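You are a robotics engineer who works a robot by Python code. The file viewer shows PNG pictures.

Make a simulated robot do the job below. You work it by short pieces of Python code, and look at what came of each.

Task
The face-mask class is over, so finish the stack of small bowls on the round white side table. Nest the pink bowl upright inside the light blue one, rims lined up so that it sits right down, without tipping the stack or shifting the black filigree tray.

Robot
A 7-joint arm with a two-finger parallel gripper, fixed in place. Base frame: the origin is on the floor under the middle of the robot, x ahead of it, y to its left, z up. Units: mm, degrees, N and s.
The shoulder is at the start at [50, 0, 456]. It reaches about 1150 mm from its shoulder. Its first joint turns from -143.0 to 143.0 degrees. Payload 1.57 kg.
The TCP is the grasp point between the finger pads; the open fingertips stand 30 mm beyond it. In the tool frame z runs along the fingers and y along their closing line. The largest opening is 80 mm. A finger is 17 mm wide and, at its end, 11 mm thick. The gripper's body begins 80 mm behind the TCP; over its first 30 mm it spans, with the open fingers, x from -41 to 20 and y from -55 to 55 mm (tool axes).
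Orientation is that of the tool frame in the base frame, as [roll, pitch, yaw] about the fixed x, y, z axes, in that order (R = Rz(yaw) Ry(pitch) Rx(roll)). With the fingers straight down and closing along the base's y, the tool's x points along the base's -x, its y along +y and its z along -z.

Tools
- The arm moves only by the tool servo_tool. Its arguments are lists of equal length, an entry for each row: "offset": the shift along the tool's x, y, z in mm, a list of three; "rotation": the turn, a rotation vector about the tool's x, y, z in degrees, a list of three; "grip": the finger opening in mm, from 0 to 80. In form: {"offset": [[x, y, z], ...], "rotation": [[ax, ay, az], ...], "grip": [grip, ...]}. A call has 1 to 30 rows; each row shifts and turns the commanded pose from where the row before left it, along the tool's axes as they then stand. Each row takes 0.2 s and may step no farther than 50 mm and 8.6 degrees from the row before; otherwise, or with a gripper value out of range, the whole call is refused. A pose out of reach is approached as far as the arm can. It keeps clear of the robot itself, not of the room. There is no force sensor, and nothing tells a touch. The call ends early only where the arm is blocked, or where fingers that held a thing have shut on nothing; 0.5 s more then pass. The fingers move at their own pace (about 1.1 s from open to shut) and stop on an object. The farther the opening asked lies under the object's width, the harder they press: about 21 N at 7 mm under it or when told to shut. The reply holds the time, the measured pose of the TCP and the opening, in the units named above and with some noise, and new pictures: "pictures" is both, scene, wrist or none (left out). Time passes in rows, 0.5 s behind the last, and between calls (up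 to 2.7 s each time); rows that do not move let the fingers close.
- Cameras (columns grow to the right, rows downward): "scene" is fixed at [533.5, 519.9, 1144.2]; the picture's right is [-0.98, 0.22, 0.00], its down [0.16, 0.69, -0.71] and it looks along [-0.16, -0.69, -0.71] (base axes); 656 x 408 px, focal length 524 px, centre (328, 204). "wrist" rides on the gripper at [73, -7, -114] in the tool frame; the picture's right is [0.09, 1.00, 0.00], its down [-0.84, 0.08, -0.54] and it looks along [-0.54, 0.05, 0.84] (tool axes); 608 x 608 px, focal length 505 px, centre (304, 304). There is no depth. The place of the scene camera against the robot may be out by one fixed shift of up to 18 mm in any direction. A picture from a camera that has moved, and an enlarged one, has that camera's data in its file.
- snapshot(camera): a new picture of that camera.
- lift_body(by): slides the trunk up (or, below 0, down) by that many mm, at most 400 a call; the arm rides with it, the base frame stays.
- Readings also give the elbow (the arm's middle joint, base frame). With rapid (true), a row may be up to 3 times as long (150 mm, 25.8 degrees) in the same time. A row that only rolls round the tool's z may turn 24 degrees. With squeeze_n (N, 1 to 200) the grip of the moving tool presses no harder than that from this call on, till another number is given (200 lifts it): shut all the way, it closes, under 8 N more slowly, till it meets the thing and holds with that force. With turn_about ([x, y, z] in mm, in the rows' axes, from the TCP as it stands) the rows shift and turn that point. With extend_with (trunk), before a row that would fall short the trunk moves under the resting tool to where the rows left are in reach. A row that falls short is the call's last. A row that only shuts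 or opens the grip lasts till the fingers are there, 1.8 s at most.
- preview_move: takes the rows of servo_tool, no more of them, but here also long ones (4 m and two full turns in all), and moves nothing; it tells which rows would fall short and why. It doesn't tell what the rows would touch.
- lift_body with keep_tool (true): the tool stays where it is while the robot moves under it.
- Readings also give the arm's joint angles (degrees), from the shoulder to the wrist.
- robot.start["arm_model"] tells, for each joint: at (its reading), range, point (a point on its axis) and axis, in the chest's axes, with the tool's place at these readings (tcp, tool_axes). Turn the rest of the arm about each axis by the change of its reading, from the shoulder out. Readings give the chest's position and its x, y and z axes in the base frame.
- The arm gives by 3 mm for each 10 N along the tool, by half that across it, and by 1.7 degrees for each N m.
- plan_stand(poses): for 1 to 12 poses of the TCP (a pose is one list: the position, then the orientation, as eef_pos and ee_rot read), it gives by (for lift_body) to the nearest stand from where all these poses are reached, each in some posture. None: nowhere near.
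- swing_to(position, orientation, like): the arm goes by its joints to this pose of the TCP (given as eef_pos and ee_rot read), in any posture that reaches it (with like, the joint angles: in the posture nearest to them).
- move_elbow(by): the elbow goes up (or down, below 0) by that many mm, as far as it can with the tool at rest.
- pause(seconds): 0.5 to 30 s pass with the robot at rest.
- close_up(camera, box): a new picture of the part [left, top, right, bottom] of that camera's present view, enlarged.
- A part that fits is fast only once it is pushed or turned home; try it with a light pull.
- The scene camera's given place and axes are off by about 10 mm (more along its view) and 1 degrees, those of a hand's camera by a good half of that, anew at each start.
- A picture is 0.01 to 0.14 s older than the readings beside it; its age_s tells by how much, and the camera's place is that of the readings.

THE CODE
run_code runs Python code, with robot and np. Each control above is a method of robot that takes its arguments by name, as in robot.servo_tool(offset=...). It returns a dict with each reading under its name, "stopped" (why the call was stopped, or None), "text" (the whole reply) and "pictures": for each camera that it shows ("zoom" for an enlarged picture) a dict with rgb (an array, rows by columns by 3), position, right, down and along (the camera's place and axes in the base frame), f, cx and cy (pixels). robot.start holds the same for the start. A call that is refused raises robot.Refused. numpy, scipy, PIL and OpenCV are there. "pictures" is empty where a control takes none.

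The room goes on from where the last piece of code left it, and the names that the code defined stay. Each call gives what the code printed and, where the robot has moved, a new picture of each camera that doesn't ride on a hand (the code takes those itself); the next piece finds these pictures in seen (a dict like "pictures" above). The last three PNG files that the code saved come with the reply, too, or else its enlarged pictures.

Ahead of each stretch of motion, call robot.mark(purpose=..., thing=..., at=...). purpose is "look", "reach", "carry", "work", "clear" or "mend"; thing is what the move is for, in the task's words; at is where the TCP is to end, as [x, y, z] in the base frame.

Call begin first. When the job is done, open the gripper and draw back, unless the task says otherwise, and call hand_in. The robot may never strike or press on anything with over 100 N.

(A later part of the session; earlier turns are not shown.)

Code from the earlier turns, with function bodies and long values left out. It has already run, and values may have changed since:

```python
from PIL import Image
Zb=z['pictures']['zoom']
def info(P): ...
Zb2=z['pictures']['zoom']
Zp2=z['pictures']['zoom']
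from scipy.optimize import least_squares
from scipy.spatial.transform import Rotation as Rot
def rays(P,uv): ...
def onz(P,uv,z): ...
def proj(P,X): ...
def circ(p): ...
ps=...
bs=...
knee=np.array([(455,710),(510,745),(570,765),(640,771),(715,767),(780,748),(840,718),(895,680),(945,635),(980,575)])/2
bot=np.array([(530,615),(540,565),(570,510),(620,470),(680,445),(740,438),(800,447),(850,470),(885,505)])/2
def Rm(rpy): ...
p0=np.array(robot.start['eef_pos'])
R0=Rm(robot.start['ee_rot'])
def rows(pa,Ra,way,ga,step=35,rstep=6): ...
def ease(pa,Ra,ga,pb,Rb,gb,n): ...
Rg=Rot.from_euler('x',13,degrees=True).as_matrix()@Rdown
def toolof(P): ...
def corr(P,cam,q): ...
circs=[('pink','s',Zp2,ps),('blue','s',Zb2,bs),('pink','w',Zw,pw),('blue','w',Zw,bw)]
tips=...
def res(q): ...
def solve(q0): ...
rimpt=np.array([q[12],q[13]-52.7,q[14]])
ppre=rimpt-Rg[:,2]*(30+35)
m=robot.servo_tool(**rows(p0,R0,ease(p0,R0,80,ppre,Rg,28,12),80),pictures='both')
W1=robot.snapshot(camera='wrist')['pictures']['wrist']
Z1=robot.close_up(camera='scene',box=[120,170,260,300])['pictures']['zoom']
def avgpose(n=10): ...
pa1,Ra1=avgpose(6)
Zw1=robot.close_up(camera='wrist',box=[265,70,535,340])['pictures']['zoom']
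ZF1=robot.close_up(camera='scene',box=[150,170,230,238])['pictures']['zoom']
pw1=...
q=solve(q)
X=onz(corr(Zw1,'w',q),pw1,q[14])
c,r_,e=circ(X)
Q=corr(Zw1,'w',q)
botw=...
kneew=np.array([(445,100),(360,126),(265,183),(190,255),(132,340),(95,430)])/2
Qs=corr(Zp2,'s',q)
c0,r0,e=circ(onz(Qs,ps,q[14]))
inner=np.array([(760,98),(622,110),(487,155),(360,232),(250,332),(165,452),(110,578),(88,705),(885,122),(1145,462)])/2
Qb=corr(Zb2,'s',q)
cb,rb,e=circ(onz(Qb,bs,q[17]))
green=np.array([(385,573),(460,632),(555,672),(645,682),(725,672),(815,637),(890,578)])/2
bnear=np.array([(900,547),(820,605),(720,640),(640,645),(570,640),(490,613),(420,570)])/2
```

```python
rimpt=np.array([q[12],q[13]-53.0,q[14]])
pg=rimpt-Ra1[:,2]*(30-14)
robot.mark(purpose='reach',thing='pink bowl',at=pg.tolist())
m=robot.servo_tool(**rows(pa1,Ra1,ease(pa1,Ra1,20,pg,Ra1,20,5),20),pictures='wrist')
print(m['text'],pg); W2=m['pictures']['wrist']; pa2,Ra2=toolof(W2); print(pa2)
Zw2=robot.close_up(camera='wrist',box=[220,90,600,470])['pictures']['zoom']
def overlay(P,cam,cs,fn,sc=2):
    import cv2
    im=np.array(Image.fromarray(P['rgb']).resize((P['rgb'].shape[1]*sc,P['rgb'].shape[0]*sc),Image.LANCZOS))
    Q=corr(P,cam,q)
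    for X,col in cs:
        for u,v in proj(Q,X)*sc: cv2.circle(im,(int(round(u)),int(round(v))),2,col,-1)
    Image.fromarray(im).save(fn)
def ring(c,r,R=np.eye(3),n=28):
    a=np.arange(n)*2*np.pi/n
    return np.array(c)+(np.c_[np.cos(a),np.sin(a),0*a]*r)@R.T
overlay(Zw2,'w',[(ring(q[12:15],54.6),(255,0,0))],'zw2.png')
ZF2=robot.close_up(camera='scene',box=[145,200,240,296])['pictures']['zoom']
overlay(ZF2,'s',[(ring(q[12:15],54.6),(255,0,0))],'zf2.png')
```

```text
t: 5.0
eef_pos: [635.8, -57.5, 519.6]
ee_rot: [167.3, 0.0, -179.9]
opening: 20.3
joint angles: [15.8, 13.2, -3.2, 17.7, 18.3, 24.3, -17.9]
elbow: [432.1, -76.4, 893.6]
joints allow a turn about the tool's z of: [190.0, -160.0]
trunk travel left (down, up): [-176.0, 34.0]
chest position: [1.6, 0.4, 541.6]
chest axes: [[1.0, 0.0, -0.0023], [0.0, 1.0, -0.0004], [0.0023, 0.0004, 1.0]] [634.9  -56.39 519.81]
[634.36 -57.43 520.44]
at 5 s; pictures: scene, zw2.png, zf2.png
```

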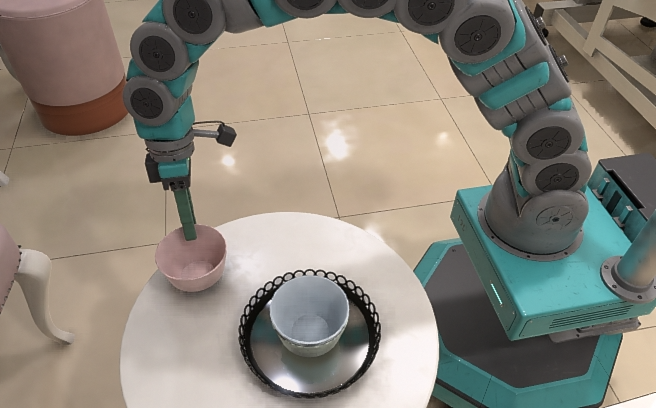

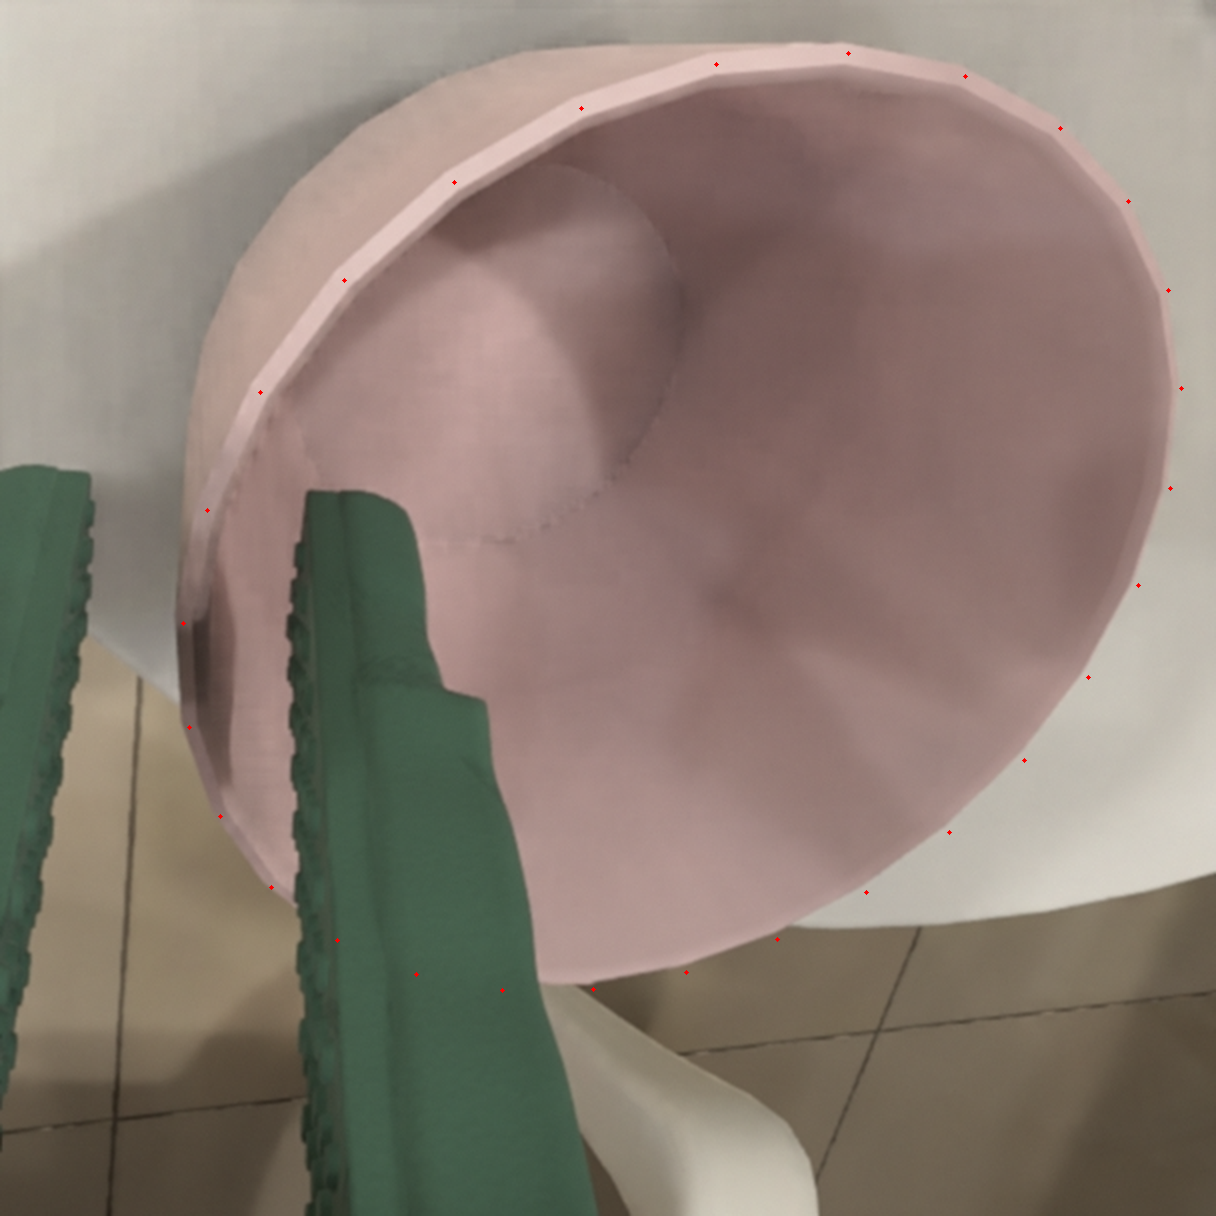

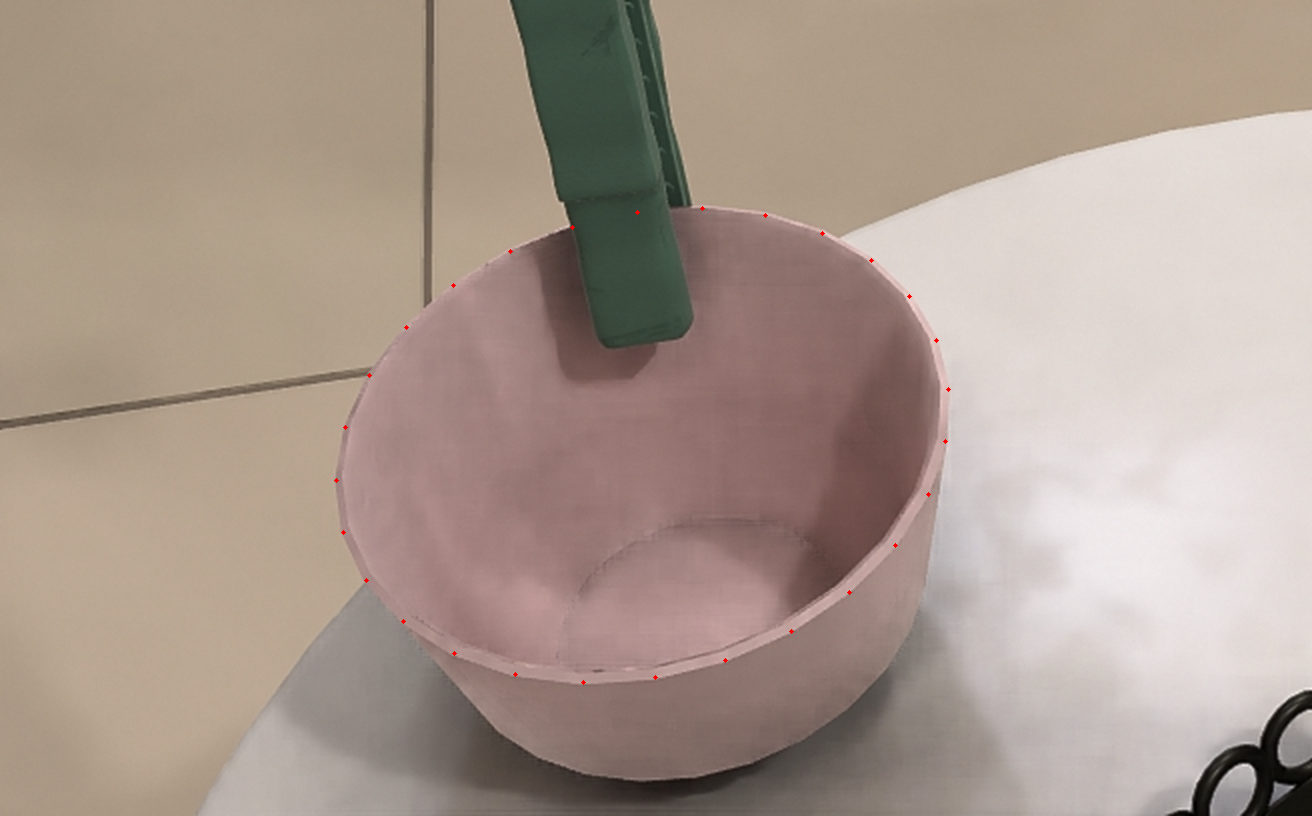

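```python
m=robot.servo_tool(offset=[[0,0,0]],rotation=[[0,0,0]],grip=[0],pictures='wrist')
print(m['text']); W3=m['pictures']['wrist']; pa3,Ra3=toolof(W3); print(pa3)
Zw3=robot.close_up(camera='wrist',box=[220,90,600,470])['pictures']['zoom']
overlay(Zw3,'w',[(ring(q[12:15],54.6),(255,0,0))],'zw3.png')
ZF3=robot.close_up(camera='scene',box=[145,200,240,296])['pictures']['zoom']
overlay(ZF3,'s',[(ring(q[12:15],54.6),(255,0,0))],'zf3.png')
```

```text
t: 5.8
eef_pos: [636.3, -57.2, 519.8]
ee_rot: [167.3, -0.1, -179.9]
opening: 2.1
joint angles: [15.8, 13.3, -3.2, 17.6, 18.3, 24.4, -17.8]
elbow: [430.9, -75.5, 895.5]
joints allow a turn about the tool's z of: [190.0, -160.0]
trunk travel left (down, up): [-176.0, 34.0]
chest position: [1.7, 0.4, 541.6]
chest axes: [[1.0, 0.0, -0.0023], [0.0, 1.0, -0.0004], [0.0023, 0.0004, 1.0]]
[635.15 -56.8  521.8 ]
at 6 s; pictures: scene, zw3.png, zf3.png
```

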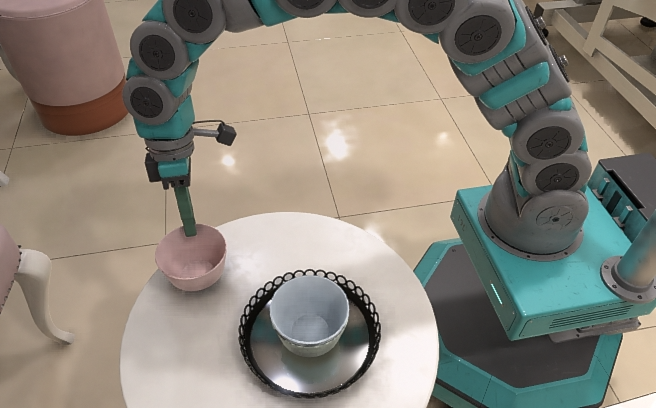

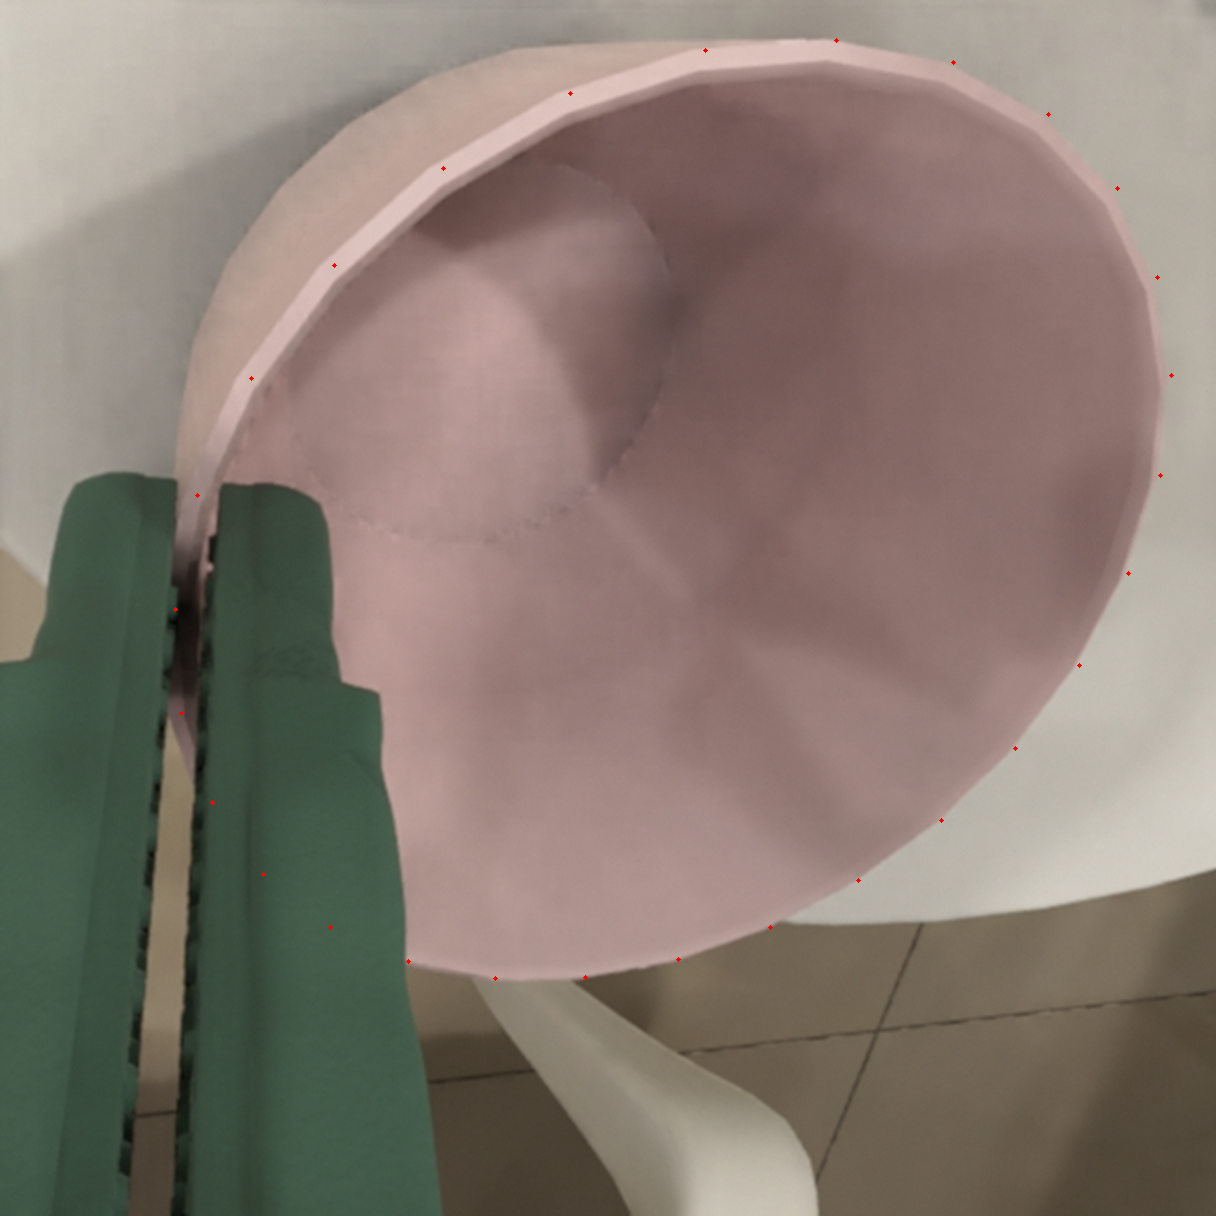

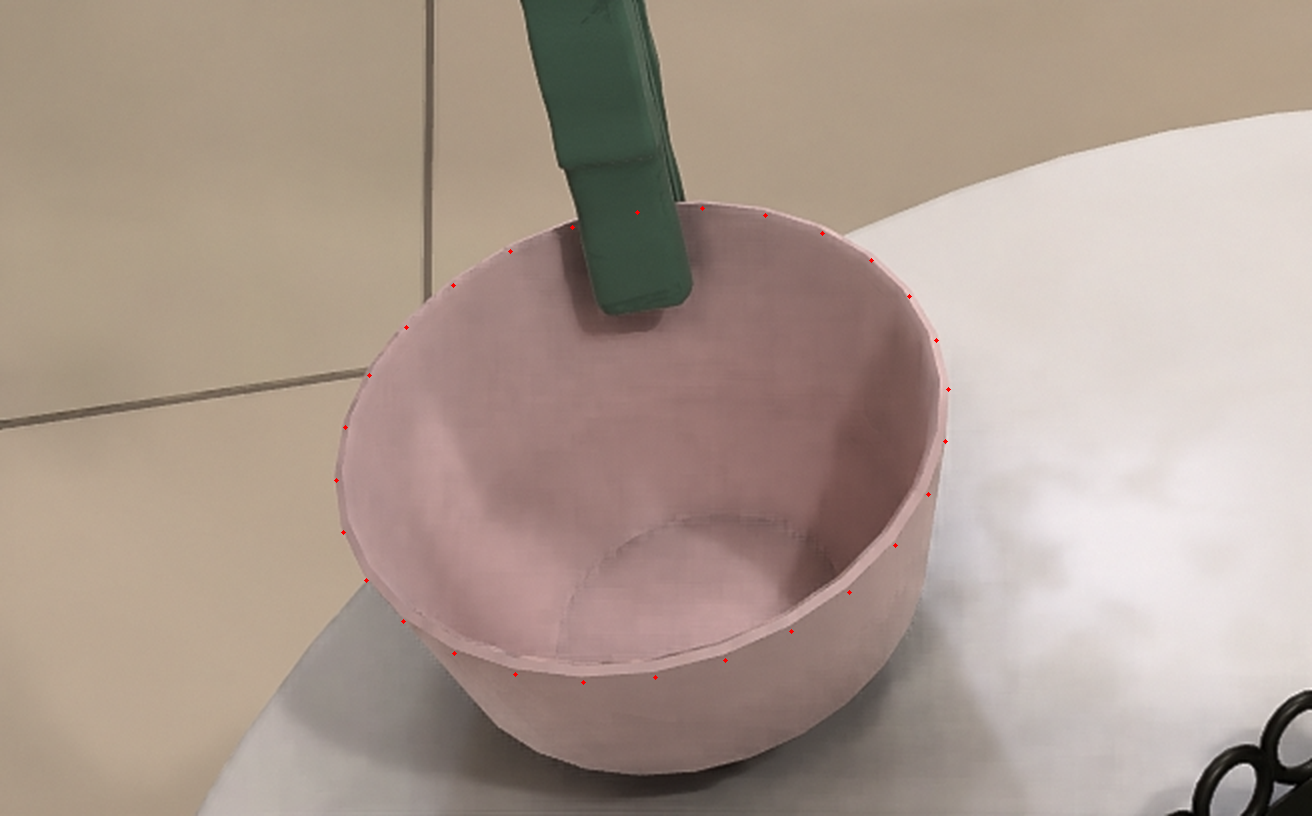

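```python
pc=np.array([635.5,-57.1,520.6]); Rc=Ra3
d=np.r_[q[15:17]-np.array([635,-1.2]),0]; u_=d/np.linalg.norm(d)
pl=pc+[0,0,60]+u_*8
pover=pc+d+[0,0,100]
robot.mark(purpose='carry',thing='pink bowl',at=pover.tolist())
way=[(pc+[0,0,h]+u_*s_,Rc,0,1) for h,s_ in ((4,0),(14,0),(30,1),(47,4),(60,8))]
m=robot.servo_tool(**rows(pc,Rc,way,0),pictures='wrist')
print(m['text']); W4=m['pictures']['wrist']; pa4,Ra4=toolof(W4); print(pa4,pl)
Zw4=robot.close_up(camera='wrist',box=[220,90,600,470])['pictures']['zoom']
overlay(Zw4,'w',[(ring(q[12:15]+pa4-pa3,54.6),(255,0,0))],'zw4.png')
```

```text
t: 7.2
eef_pos: [629.1, -51.4, 579.1]
ee_rot: [167.3, -0.1, -179.9]
opening: 2.1
joint angles: [15.9, 12.0, -3.2, 16.4, 17.9, 27.2, -15.5]
elbow: [414.1, -71.1, 929.7]
joints allow a turn about the tool's z of: [190.0, -160.0]
trunk travel left (down, up): [-176.0, 34.0]
chest position: [1.6, 0.4, 541.6]
chest axes: [[1.0, 0.0, -0.0023], [0.0, 1.0, -0.0004], [0.0023, 0.0004, 1.0]]
[629.4  -52.93 581.34] [629.61 -51.69 580.6 ]
at 7 s; pictures: scene, zw4.png
```

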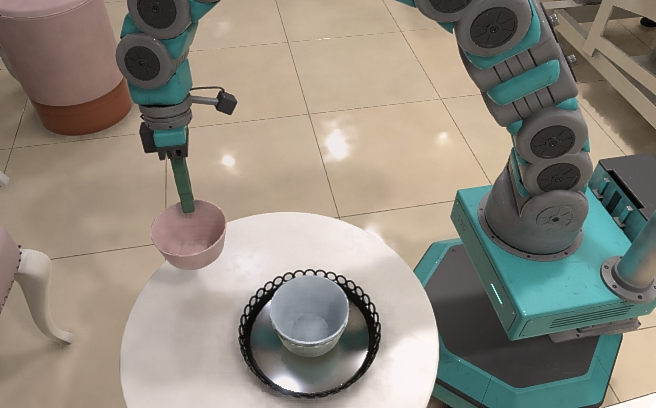

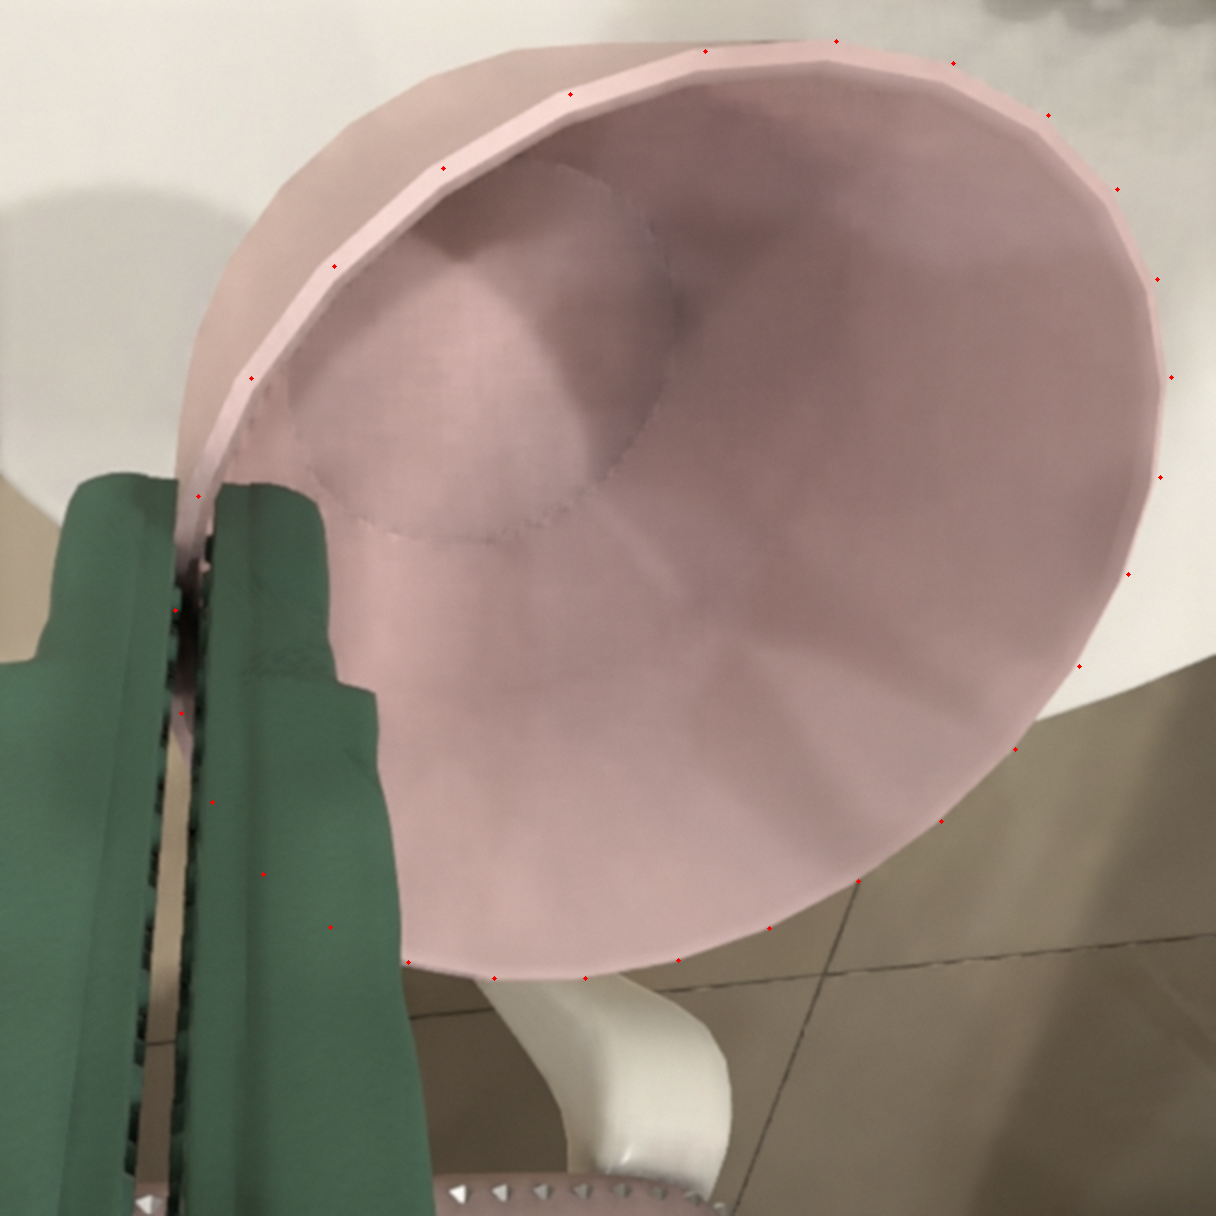

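```python
L=np.linalg.norm(d)
way=[(pc+[0,0,h]+u_*s_,Rc,0,1) for h,s_ in ((68,12),(81,23),(94,42),(103,70),(107,104),(107,139),(105,170),(102,194),(99,209),(96,L))]
m=robot.servo_tool(**rows(pl,Rc,way,0),pictures='wrist')
pcmd=way[-1][0]
print(m['text']); W5=m['pictures']['wrist']; pa5,Ra5=toolof(W5); print(pa5,pcmd); m5=m
Zw5=robot.close_up(camera='wrist',box=[220,20,600,400])['pictures']['zoom']
overlay(Zw5,'w',[(ring(q[15:18],54.6),(0,0,255))],'zw5.png')
ZS5=robot.close_up(camera='scene',box=[240,215,380,365])['pictures']['zoom']
overlay(ZS5,'s',[(ring(q[12:15]+[0,-1,0.5]+pcmd-pc,54.6),(255,0,0)),(ring(q[15:18],54.6),(0,0,255))],'zs5.png')
```

```text
t: 9.6
eef_pos: [476.2, 89.0, 615.4]
ee_rot: [167.3, 0.0, -179.9]
opening: 2.1
joint angles: [3.3, 2.9, -7.3, 25.8, 28.9, 23.5, -11.7]
elbow: [270.4, 45.7, 991.3]
joints allow a turn about the tool's z of: [200.0, -210.0]
trunk travel left (down, up): [-176.0, 34.0]
chest position: [1.7, -0.4, 542.1]
chest axes: [[1.0, 0.0, -0.0012], [0.0, 1.0, -0.0012], [0.0012, 0.0012, 1.0]]
[475.27  86.58 617.01] [476.12  89.33 616.6 ]
at 10 s; pictures: scene, zw5.png, zs5.png
```

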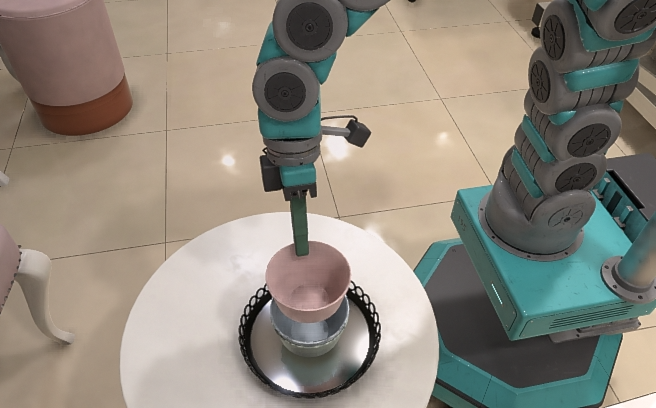

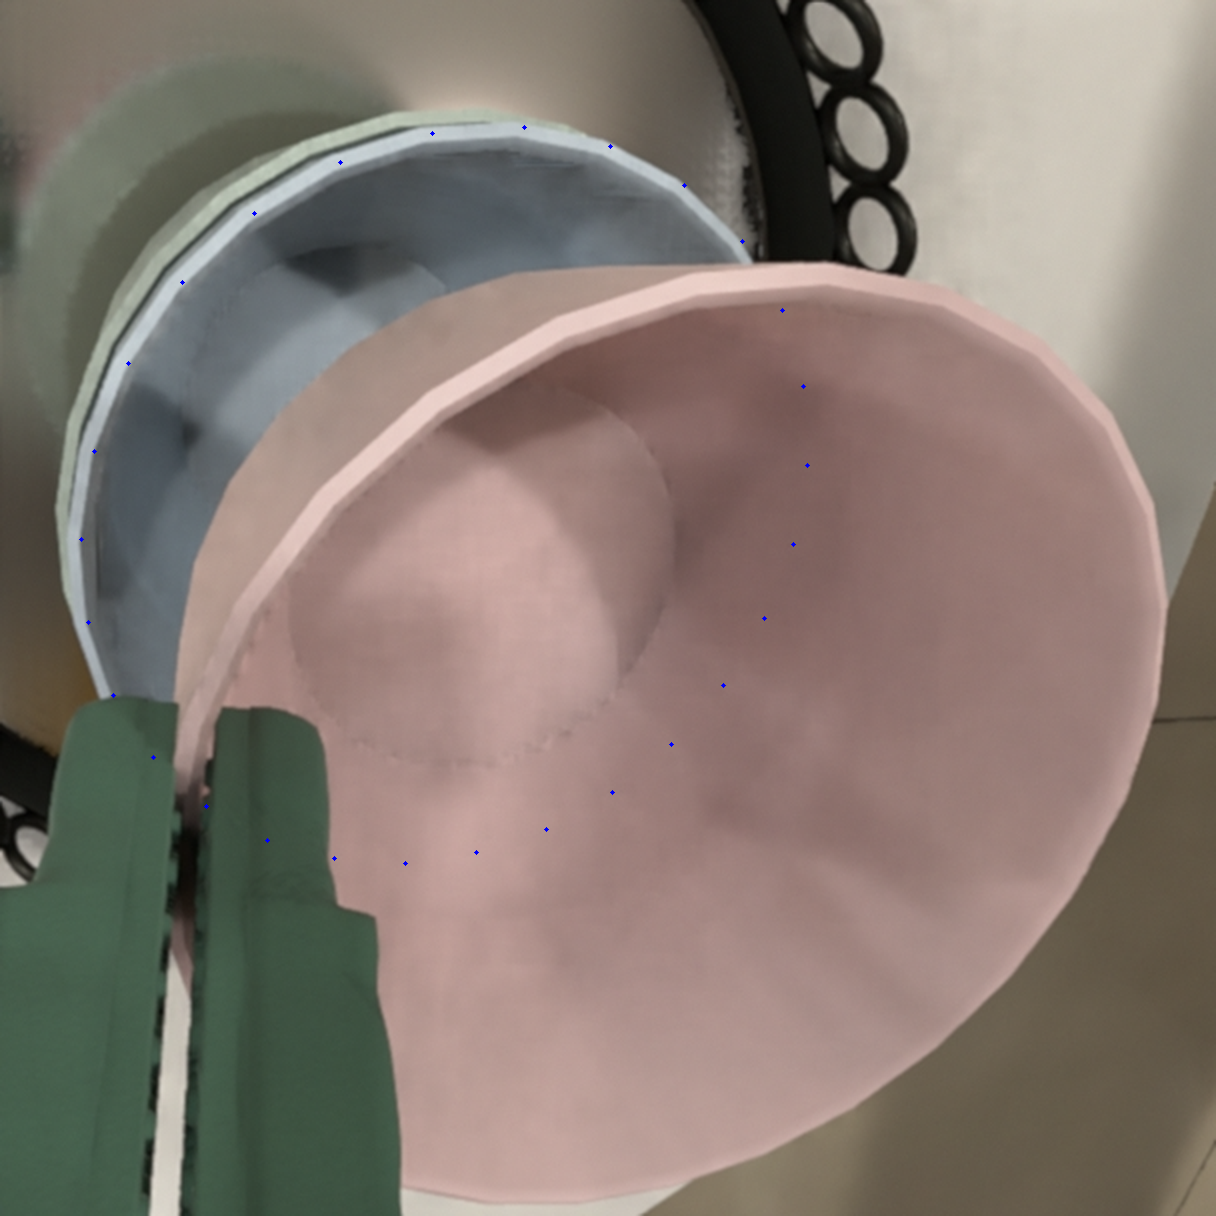

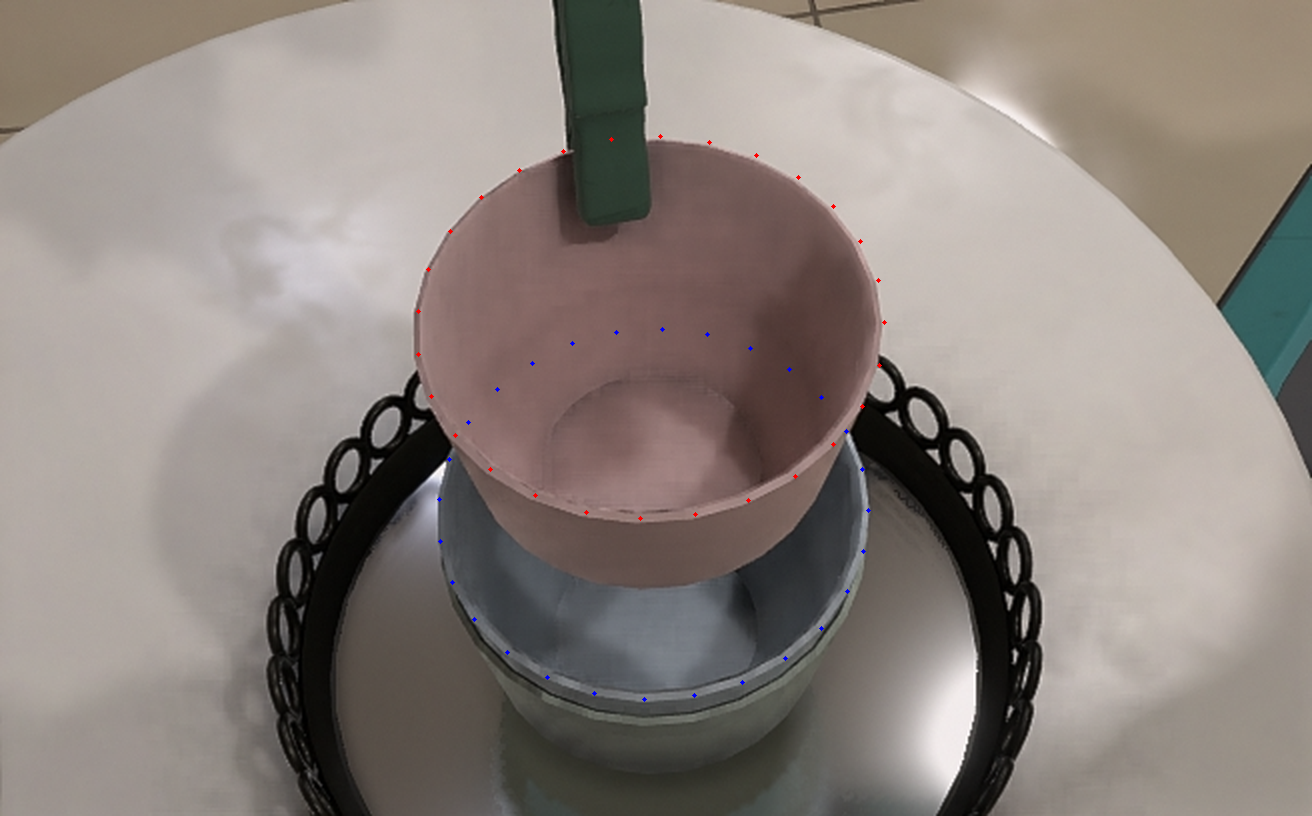

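```python
bw5=np.array([(748,248),(688,182),(610,141),(521,121),(427,127),(332,155),(244,207),(171,275),(116,357),(81,445),(67,535),(76,620),(102,695)])/2
pw5=np.array([(823,262),(940,285),(1036,337),(1107,410),(1151,500),(1167,602),(1159,702),(1126,803),(1075,893),(1012,977),(937,1047),(855,1107),(766,1154),(673,1186),(580,1203),(490,1204),(233,604),(317,492),(424,393),(553,317),(690,273)])/2
def fit3(Q,uv,c0,tilt=False,r=54.6):
    def f(u):
        n=np.array([u[3],u[4],1.]) if tilt else np.array([0,0,1.])
        D=rays(Q,uv); t=((u[:3]-Q['position'])@n)/(D@n); X=Q['position']+D*t[:,None]
        return np.linalg.norm(X-u[:3],axis=1)-r
    s=least_squares(f,np.r_[c0,0,0] if tilt else c0); x=s.x.copy(); x[3:]=np.degrees(x[3:]); return x,round(s.fun.std(),2)
Q=corr(Zw5,'w',q)
b,_=fit3(Q,bw5,q[15:18]); p,_2=fit3(Q,pw5,q[15:18]+[0,0,80]); print(b,_,p,_2,'pink-blue',p-b)
print(fit3(Q,bw5,b,True),fit3(Q,pw5,p,True))
ps5=np.array([(660,140),(710,146),(755,160),(797,181),(832,210),(858,245),(875,285),(881,326),(876,370),(859,411),(831,450),(792,481),(745,505),(692,519),(637,523),(583,516),(532,499),(487,473),(452,439),(427,400),(414,358),(414,315),(425,273),(447,234),(478,200),(516,173)])/2
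Qs=corr(ZS5,'s',q)
for dz in (79,80,81,82): print(dz,circ(onz(Qs,ps5,q[17]+dz))[:2],cb)
print('rim centre in tool',Ra5.T@(p-pa5))
```

```text
[474.54 143.14 521.91] 0.13 [474.66 142.06 600.4 ] 0.24 pink-blue [ 0.13 -1.09 78.49]
(array([474.52, 143.21, 520.64,   1.89,  -0.17]), np.float64(0.08)) (array([474.96, 142.19, 599.74,  -0.06,  -0.77]), np.float64(0.09))
79 (array([476.15, 144.83]), np.float64(54.910381006419605)) [475.6  145.27]
80 (array([476.27, 145.54]), np.float64(54.81000855244057)) [475.6  145.27]
81 (array([476.39, 146.26]), np.float64(54.70963609846433)) [475.6  145.27]
82 (array([476.51, 146.97]), np.float64(54.60926364448639)) [475.6  145.27]
rim centre in tool [ 0.56 50.45 28.43]
at 10 s; pictures: none, as the robot has not moved
```

```python
pn=pcmd+np.array([-0.4,0.7,-54])
robot.mark(purpose='carry',thing='pink bowl',at=(pn+[0,0,-10]).tolist())
m=robot.servo_tool(**rows(pcmd,Rc,ease(pcmd,Rc,0,pn,Rc,0,7),0),pictures='wrist'); pcmd=pn
print(m['text']); W6=m['pictures']['wrist']; pa6,Ra6=toolof(W6); print(pa6,pcmd)
Zw6=robot.close_up(camera='wrist',box=[220,40,600,420])['pictures']['zoom']
overlay(Zw6,'w',[],'zw6.png')
ZS6=robot.close_up(camera='scene',box=[255,250,365,364])['pictures']['zoom']
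overlay(ZS6,'s',[(ring(q[15:18]+[0,0,25],54.8),(255,0,0)),(ring(q[15:18],54.8),(0,0,255))],'zs6.png')
```

```text
t: 11.3
eef_pos: [477.1, 88.8, 561.7]
ee_rot: [167.2, -0.1, -179.9]
opening: 2.1
joint angles: [1.0, 4.0, -6.1, 27.7, 28.9, 20.0, -13.9]
elbow: [292.0, 43.1, 968.6]
joints allow a turn about the tool's z of: [200.0, -210.0]
trunk travel left (down, up): [-176.0, 34.0]
chest position: [1.8, -0.4, 542.1]
chest axes: [[1.0, 0.0, -0.0013], [0.0, 1.0, -0.0012], [0.0013, 0.0012, 1.0]]
[475.79  88.58 563.78] [475.72  90.03 562.6 ]
at 11 s; pictures: scene, zw6.png, zs6.png
```

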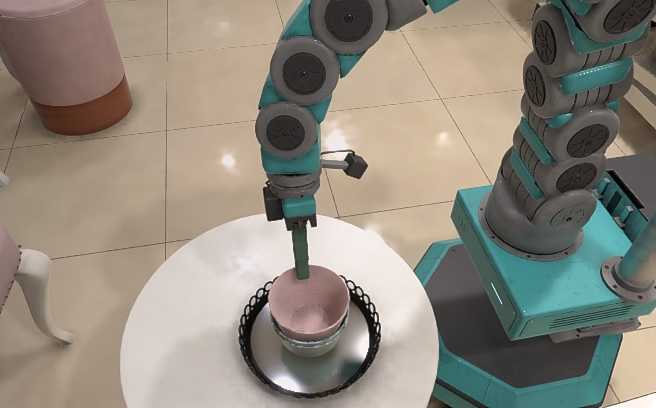

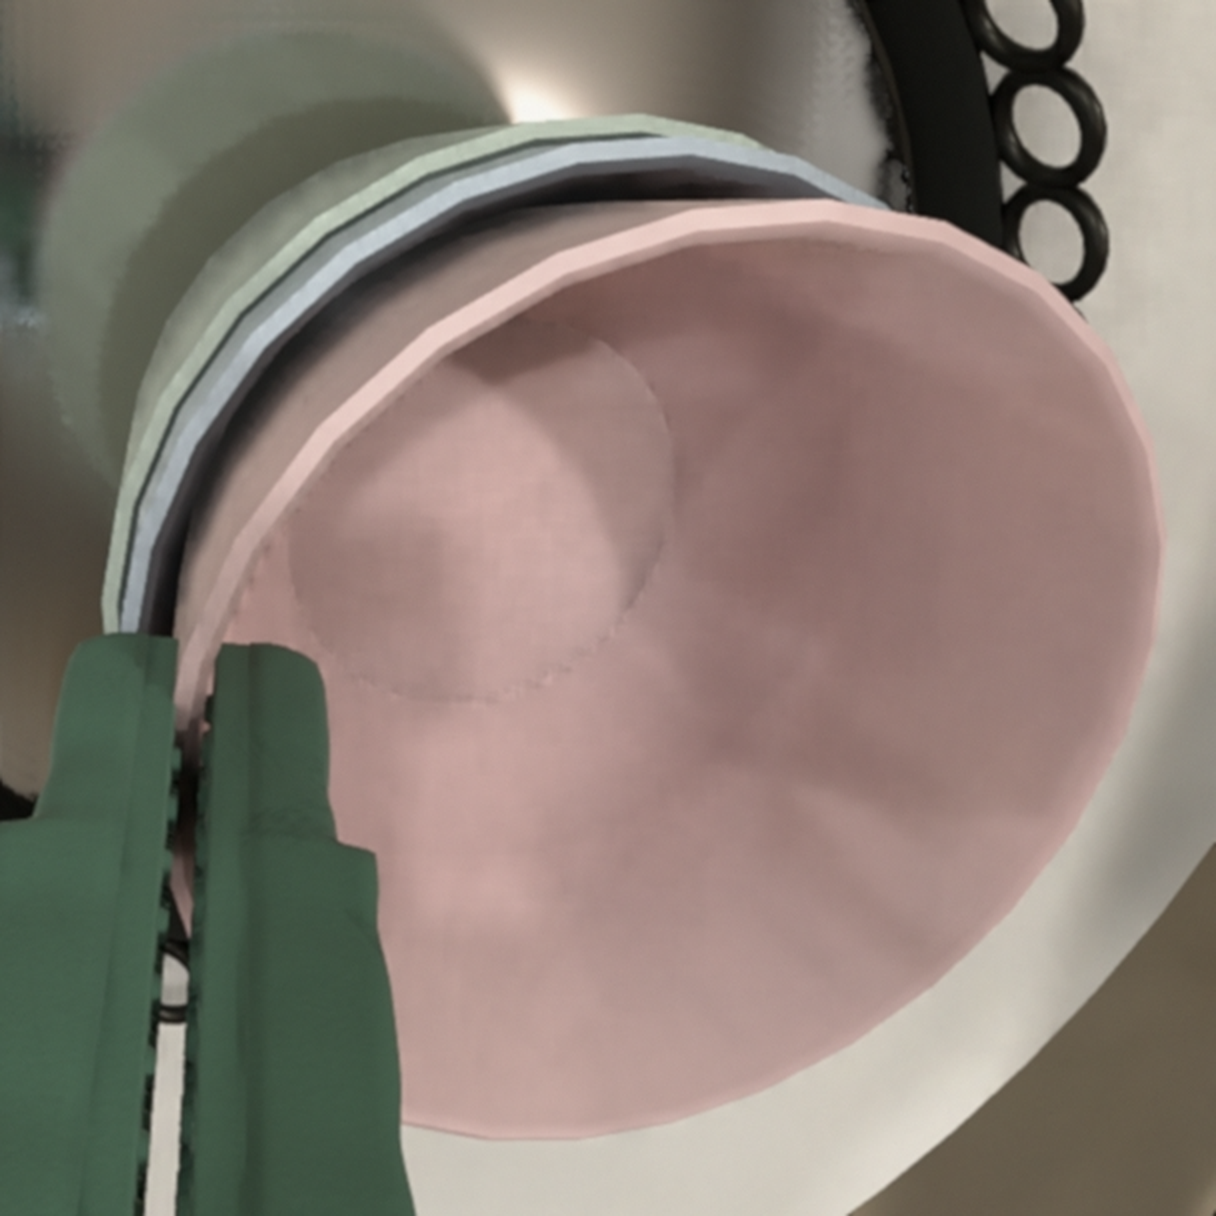

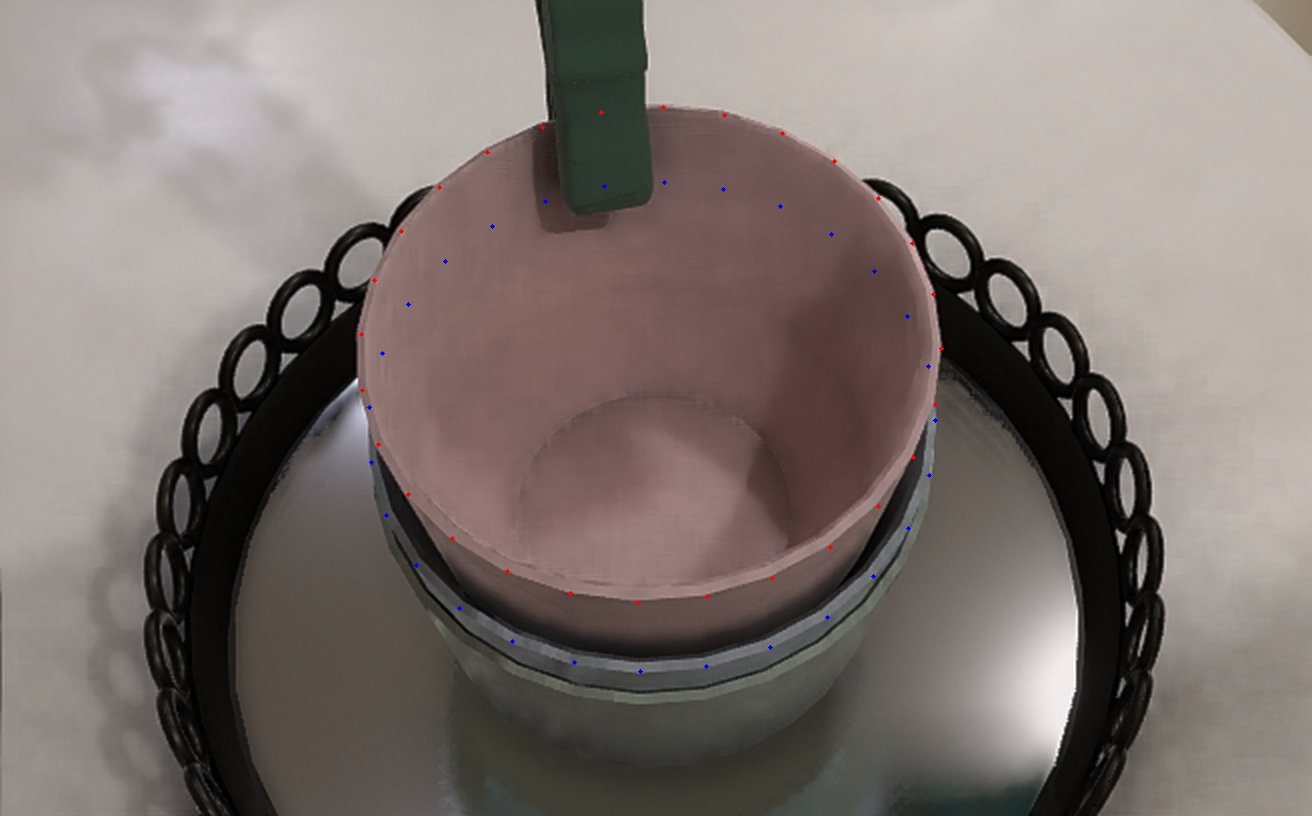

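```python
bw6=np.array([(885,204),(795,157),(688,138),(570,144),(450,182),(337,252),(241,346),(172,458),(131,576)])/2
pw6=pw5-np.array([0,32.])
Q=corr(Zw6,'w',q)
b,_=fit3(Q,bw6,q[15:18]); p,_2=fit3(Q,pw6,q[15:18]+[0,0,25]); print(b,_,p,_2,'pink-blue',p-b)
ps6=np.array([(662,104),(724,111),(781,130),(833,158),(877,196),(911,241),(932,292),(941,346),(935,402),(913,455),(877,505),(829,545),(771,577),(706,596),(637,601),(568,593),(505,571),(449,536),(404,492),(374,442),(358,388),(358,332),(371,278),(399,229),(437,185),(486,150),(540,126)])/2
Qs=corr(ZS6,'s',q)
sel=[0,1,2,16,17,18,19,20]
cp=circ(onz(Q,pw6[sel],p[2]))
def cfix(X,r=54.6):
    return least_squares(lambda u: np.linalg.norm(X[:,:2]-u,axis=1)-r,[475,145]).x
for dz in (23,24,25,26,27):
    print(dz,'scene',circ(onz(Qs,ps6,q[17]+dz))[0]-cb,'wrist',cfix(onz(Q,pw6[sel],p[2]))-cfix(onz(Q,bw6,p[2]-dz)))
```

```text
[475.21 144.75 518.62] 0.13 [475.19 144.22 546.95] 0.23 pink-blue [-0.02 -0.53 28.33]
23 scene [ 0.11 -1.78] wrist [0.85 0.81]
24 scene [ 0.22 -1.13] wrist [0.71 0.48]
25 scene [ 0.32 -0.48] wrist [0.58 0.14]
26 scene [0.43 0.17] wrist [ 0.44 -0.19]
27 scene [0.54 0.82] wrist [ 0.3  -0.52]
at 11 s; pictures: none, as the robot has not moved
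```

```python
pn=pcmd+np.array([-0.45,0.1,-10.5])
robot.mark(purpose='carry',thing='pink bowl',at=pn.tolist())
m=robot.servo_tool(**rows(pcmd,Rc,ease(pcmd,Rc,0,pn,Rc,0,4),0),pictures='wrist'); pcmd=pn
print(m['text'])
Zw7=robot.close_up(camera='wrist',box=[220,40,600,420])['pictures']['zoom']
overlay(Zw7,'w',[],'zw7.png')
ZS7=robot.close_up(camera='scene',box=[255,250,365,364])['pictures']['zoom']
overlay(ZS7,'s',[(ring(q[15:18]+[0,0,15],54.8),(255,0,0)),(ring(q[15:18],54.8),(0,0,255))],'zs7.png')
```

```text
t: 12.6
eef_pos: [474.7, 91.2, 551.5]
ee_rot: [167.4, -0.1, -179.9]
opening: 2.1
joint angles: [0.5, 4.1, -5.8, 28.1, 28.9, 19.3, -14.2]
elbow: [299.2, 41.6, 964.6]
joints allow a turn about the tool's z of: [200.0, -210.0]
trunk travel left (down, up): [-176.0, 34.0]
chest position: [1.8, -0.4, 542.1]
chest axes: [[1.0, 0.0, -0.0013], [0.0, 1.0, -0.0012], [0.0013, 0.0012, 1.0]]
at 13 s; pictures: scene, zw7.png, zs7.png
```

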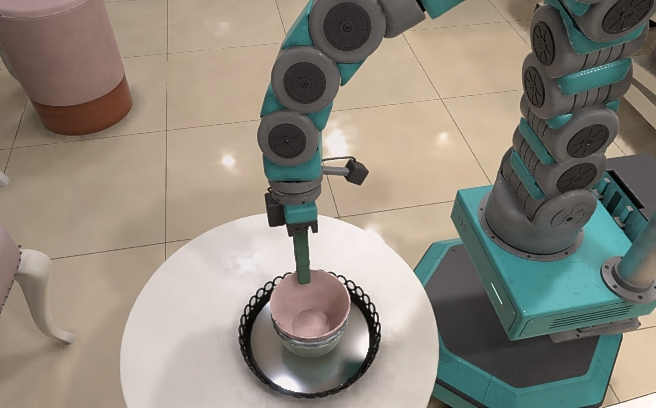

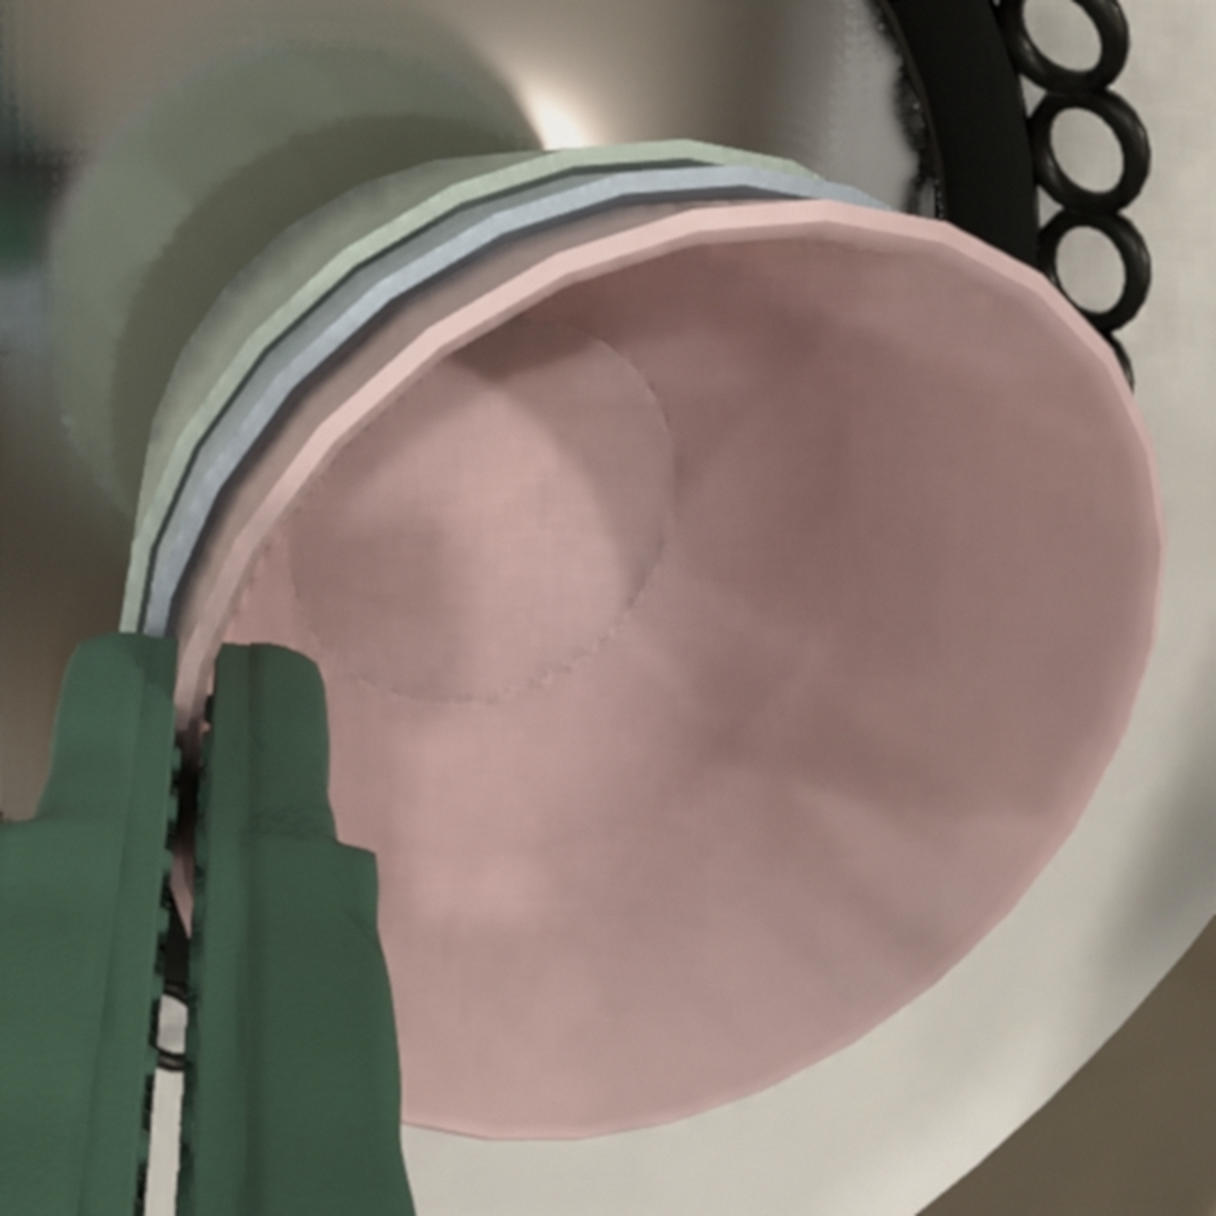

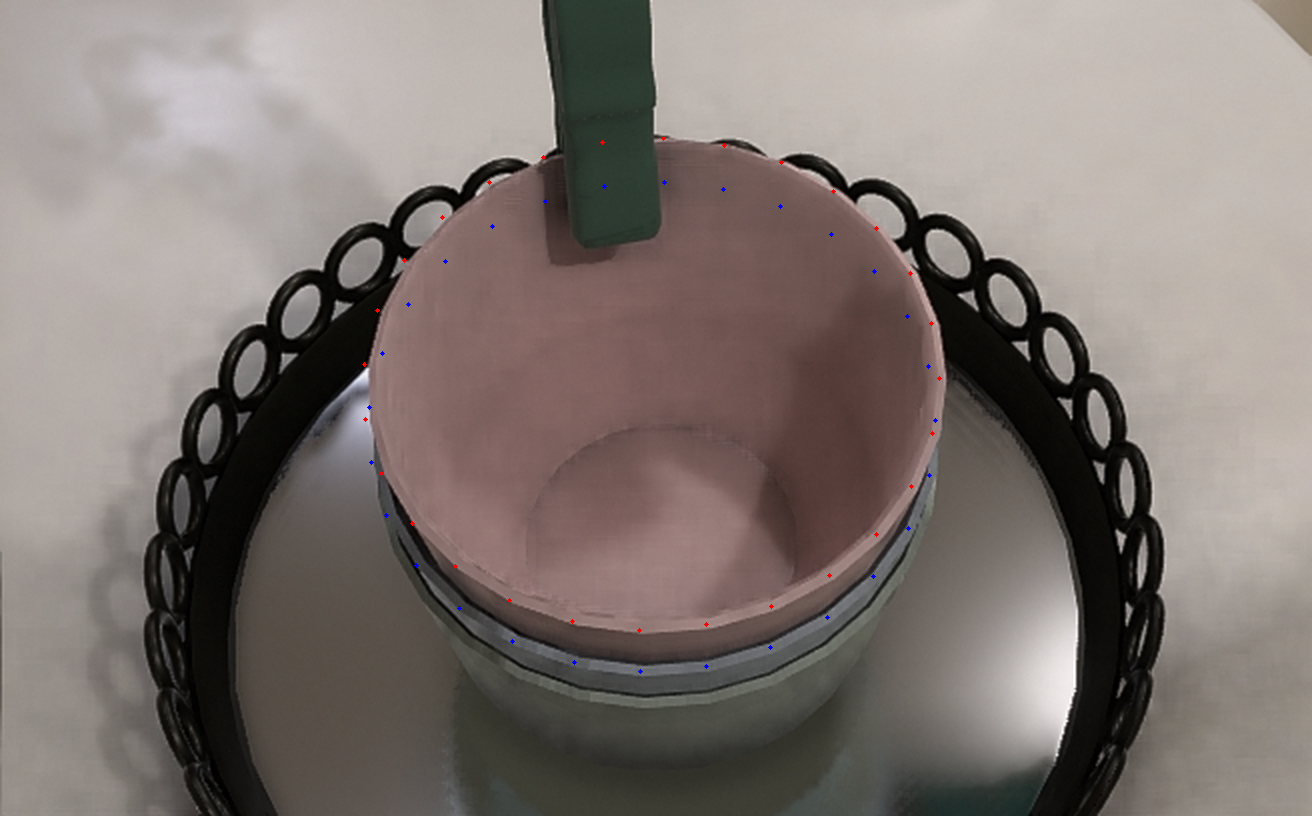

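```python
pend=pcmd-Rc[:,2]*130
robot.mark(purpose='clear',thing='pink bowl',at=pend.tolist())
m=robot.servo_tool(offset=[[0,0,0],[0,0,-4],[0,0,-12],[0,0,-22],[0,0,-30],[0,0,-30],[0,0,-22],[0,0,-10]],rotation=[[0,0,0]]*8,grip=[22,22,22,22,40,60,80,80],pictures='wrist')
print(m['text']); W8=m['pictures']['wrist']
Zw8=robot.close_up(camera='wrist',box=[250,10,530,290])['pictures']['zoom']
overlay(Zw8,'w',[],'zw8.png')
ZS8=robot.close_up(camera='scene',box=[255,250,365,364])['pictures']['zoom']
overlay(ZS8,'s',[(ring(q[15:18]+[0,0,11],54.8),(255,0,0)),(ring(q[15:18],54.8),(0,0,255))],'zs8.png')
Zt=robot.close_up(camera='scene',box=[230,255,390,408])['pictures']['zoom']
df=np.clip(np.abs(Zt['rgb'].astype(int)-Zb['rgb'])*3,0,255).astype(np.uint8)
Image.fromarray(np.hstack([Zt['rgb'],df])).save('diff.png')
```

```text
t: 15.1
eef_pos: [474.7, 61.0, 677.9]
ee_rot: [167.0, -0.1, 179.9]
opening: 79.6
joint angles: [8.1, 2.2, -6.1, 23.2, 25.2, 27.6, -10.5]
elbow: [249.9, 24.8, 1017.3]
joints allow a turn about the tool's z of: [200.0, -200.0]
trunk travel left (down, up): [-176.0, 34.0]
chest position: [1.7, -0.5, 542.1]
chest axes: [[1.0, 0.0, -0.0011], [0.0, 1.0, -0.0011], [0.0011, 0.0011, 1.0]]
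at 15 s; pictures: scene, zw8.png, zs8.png, diff.png
```

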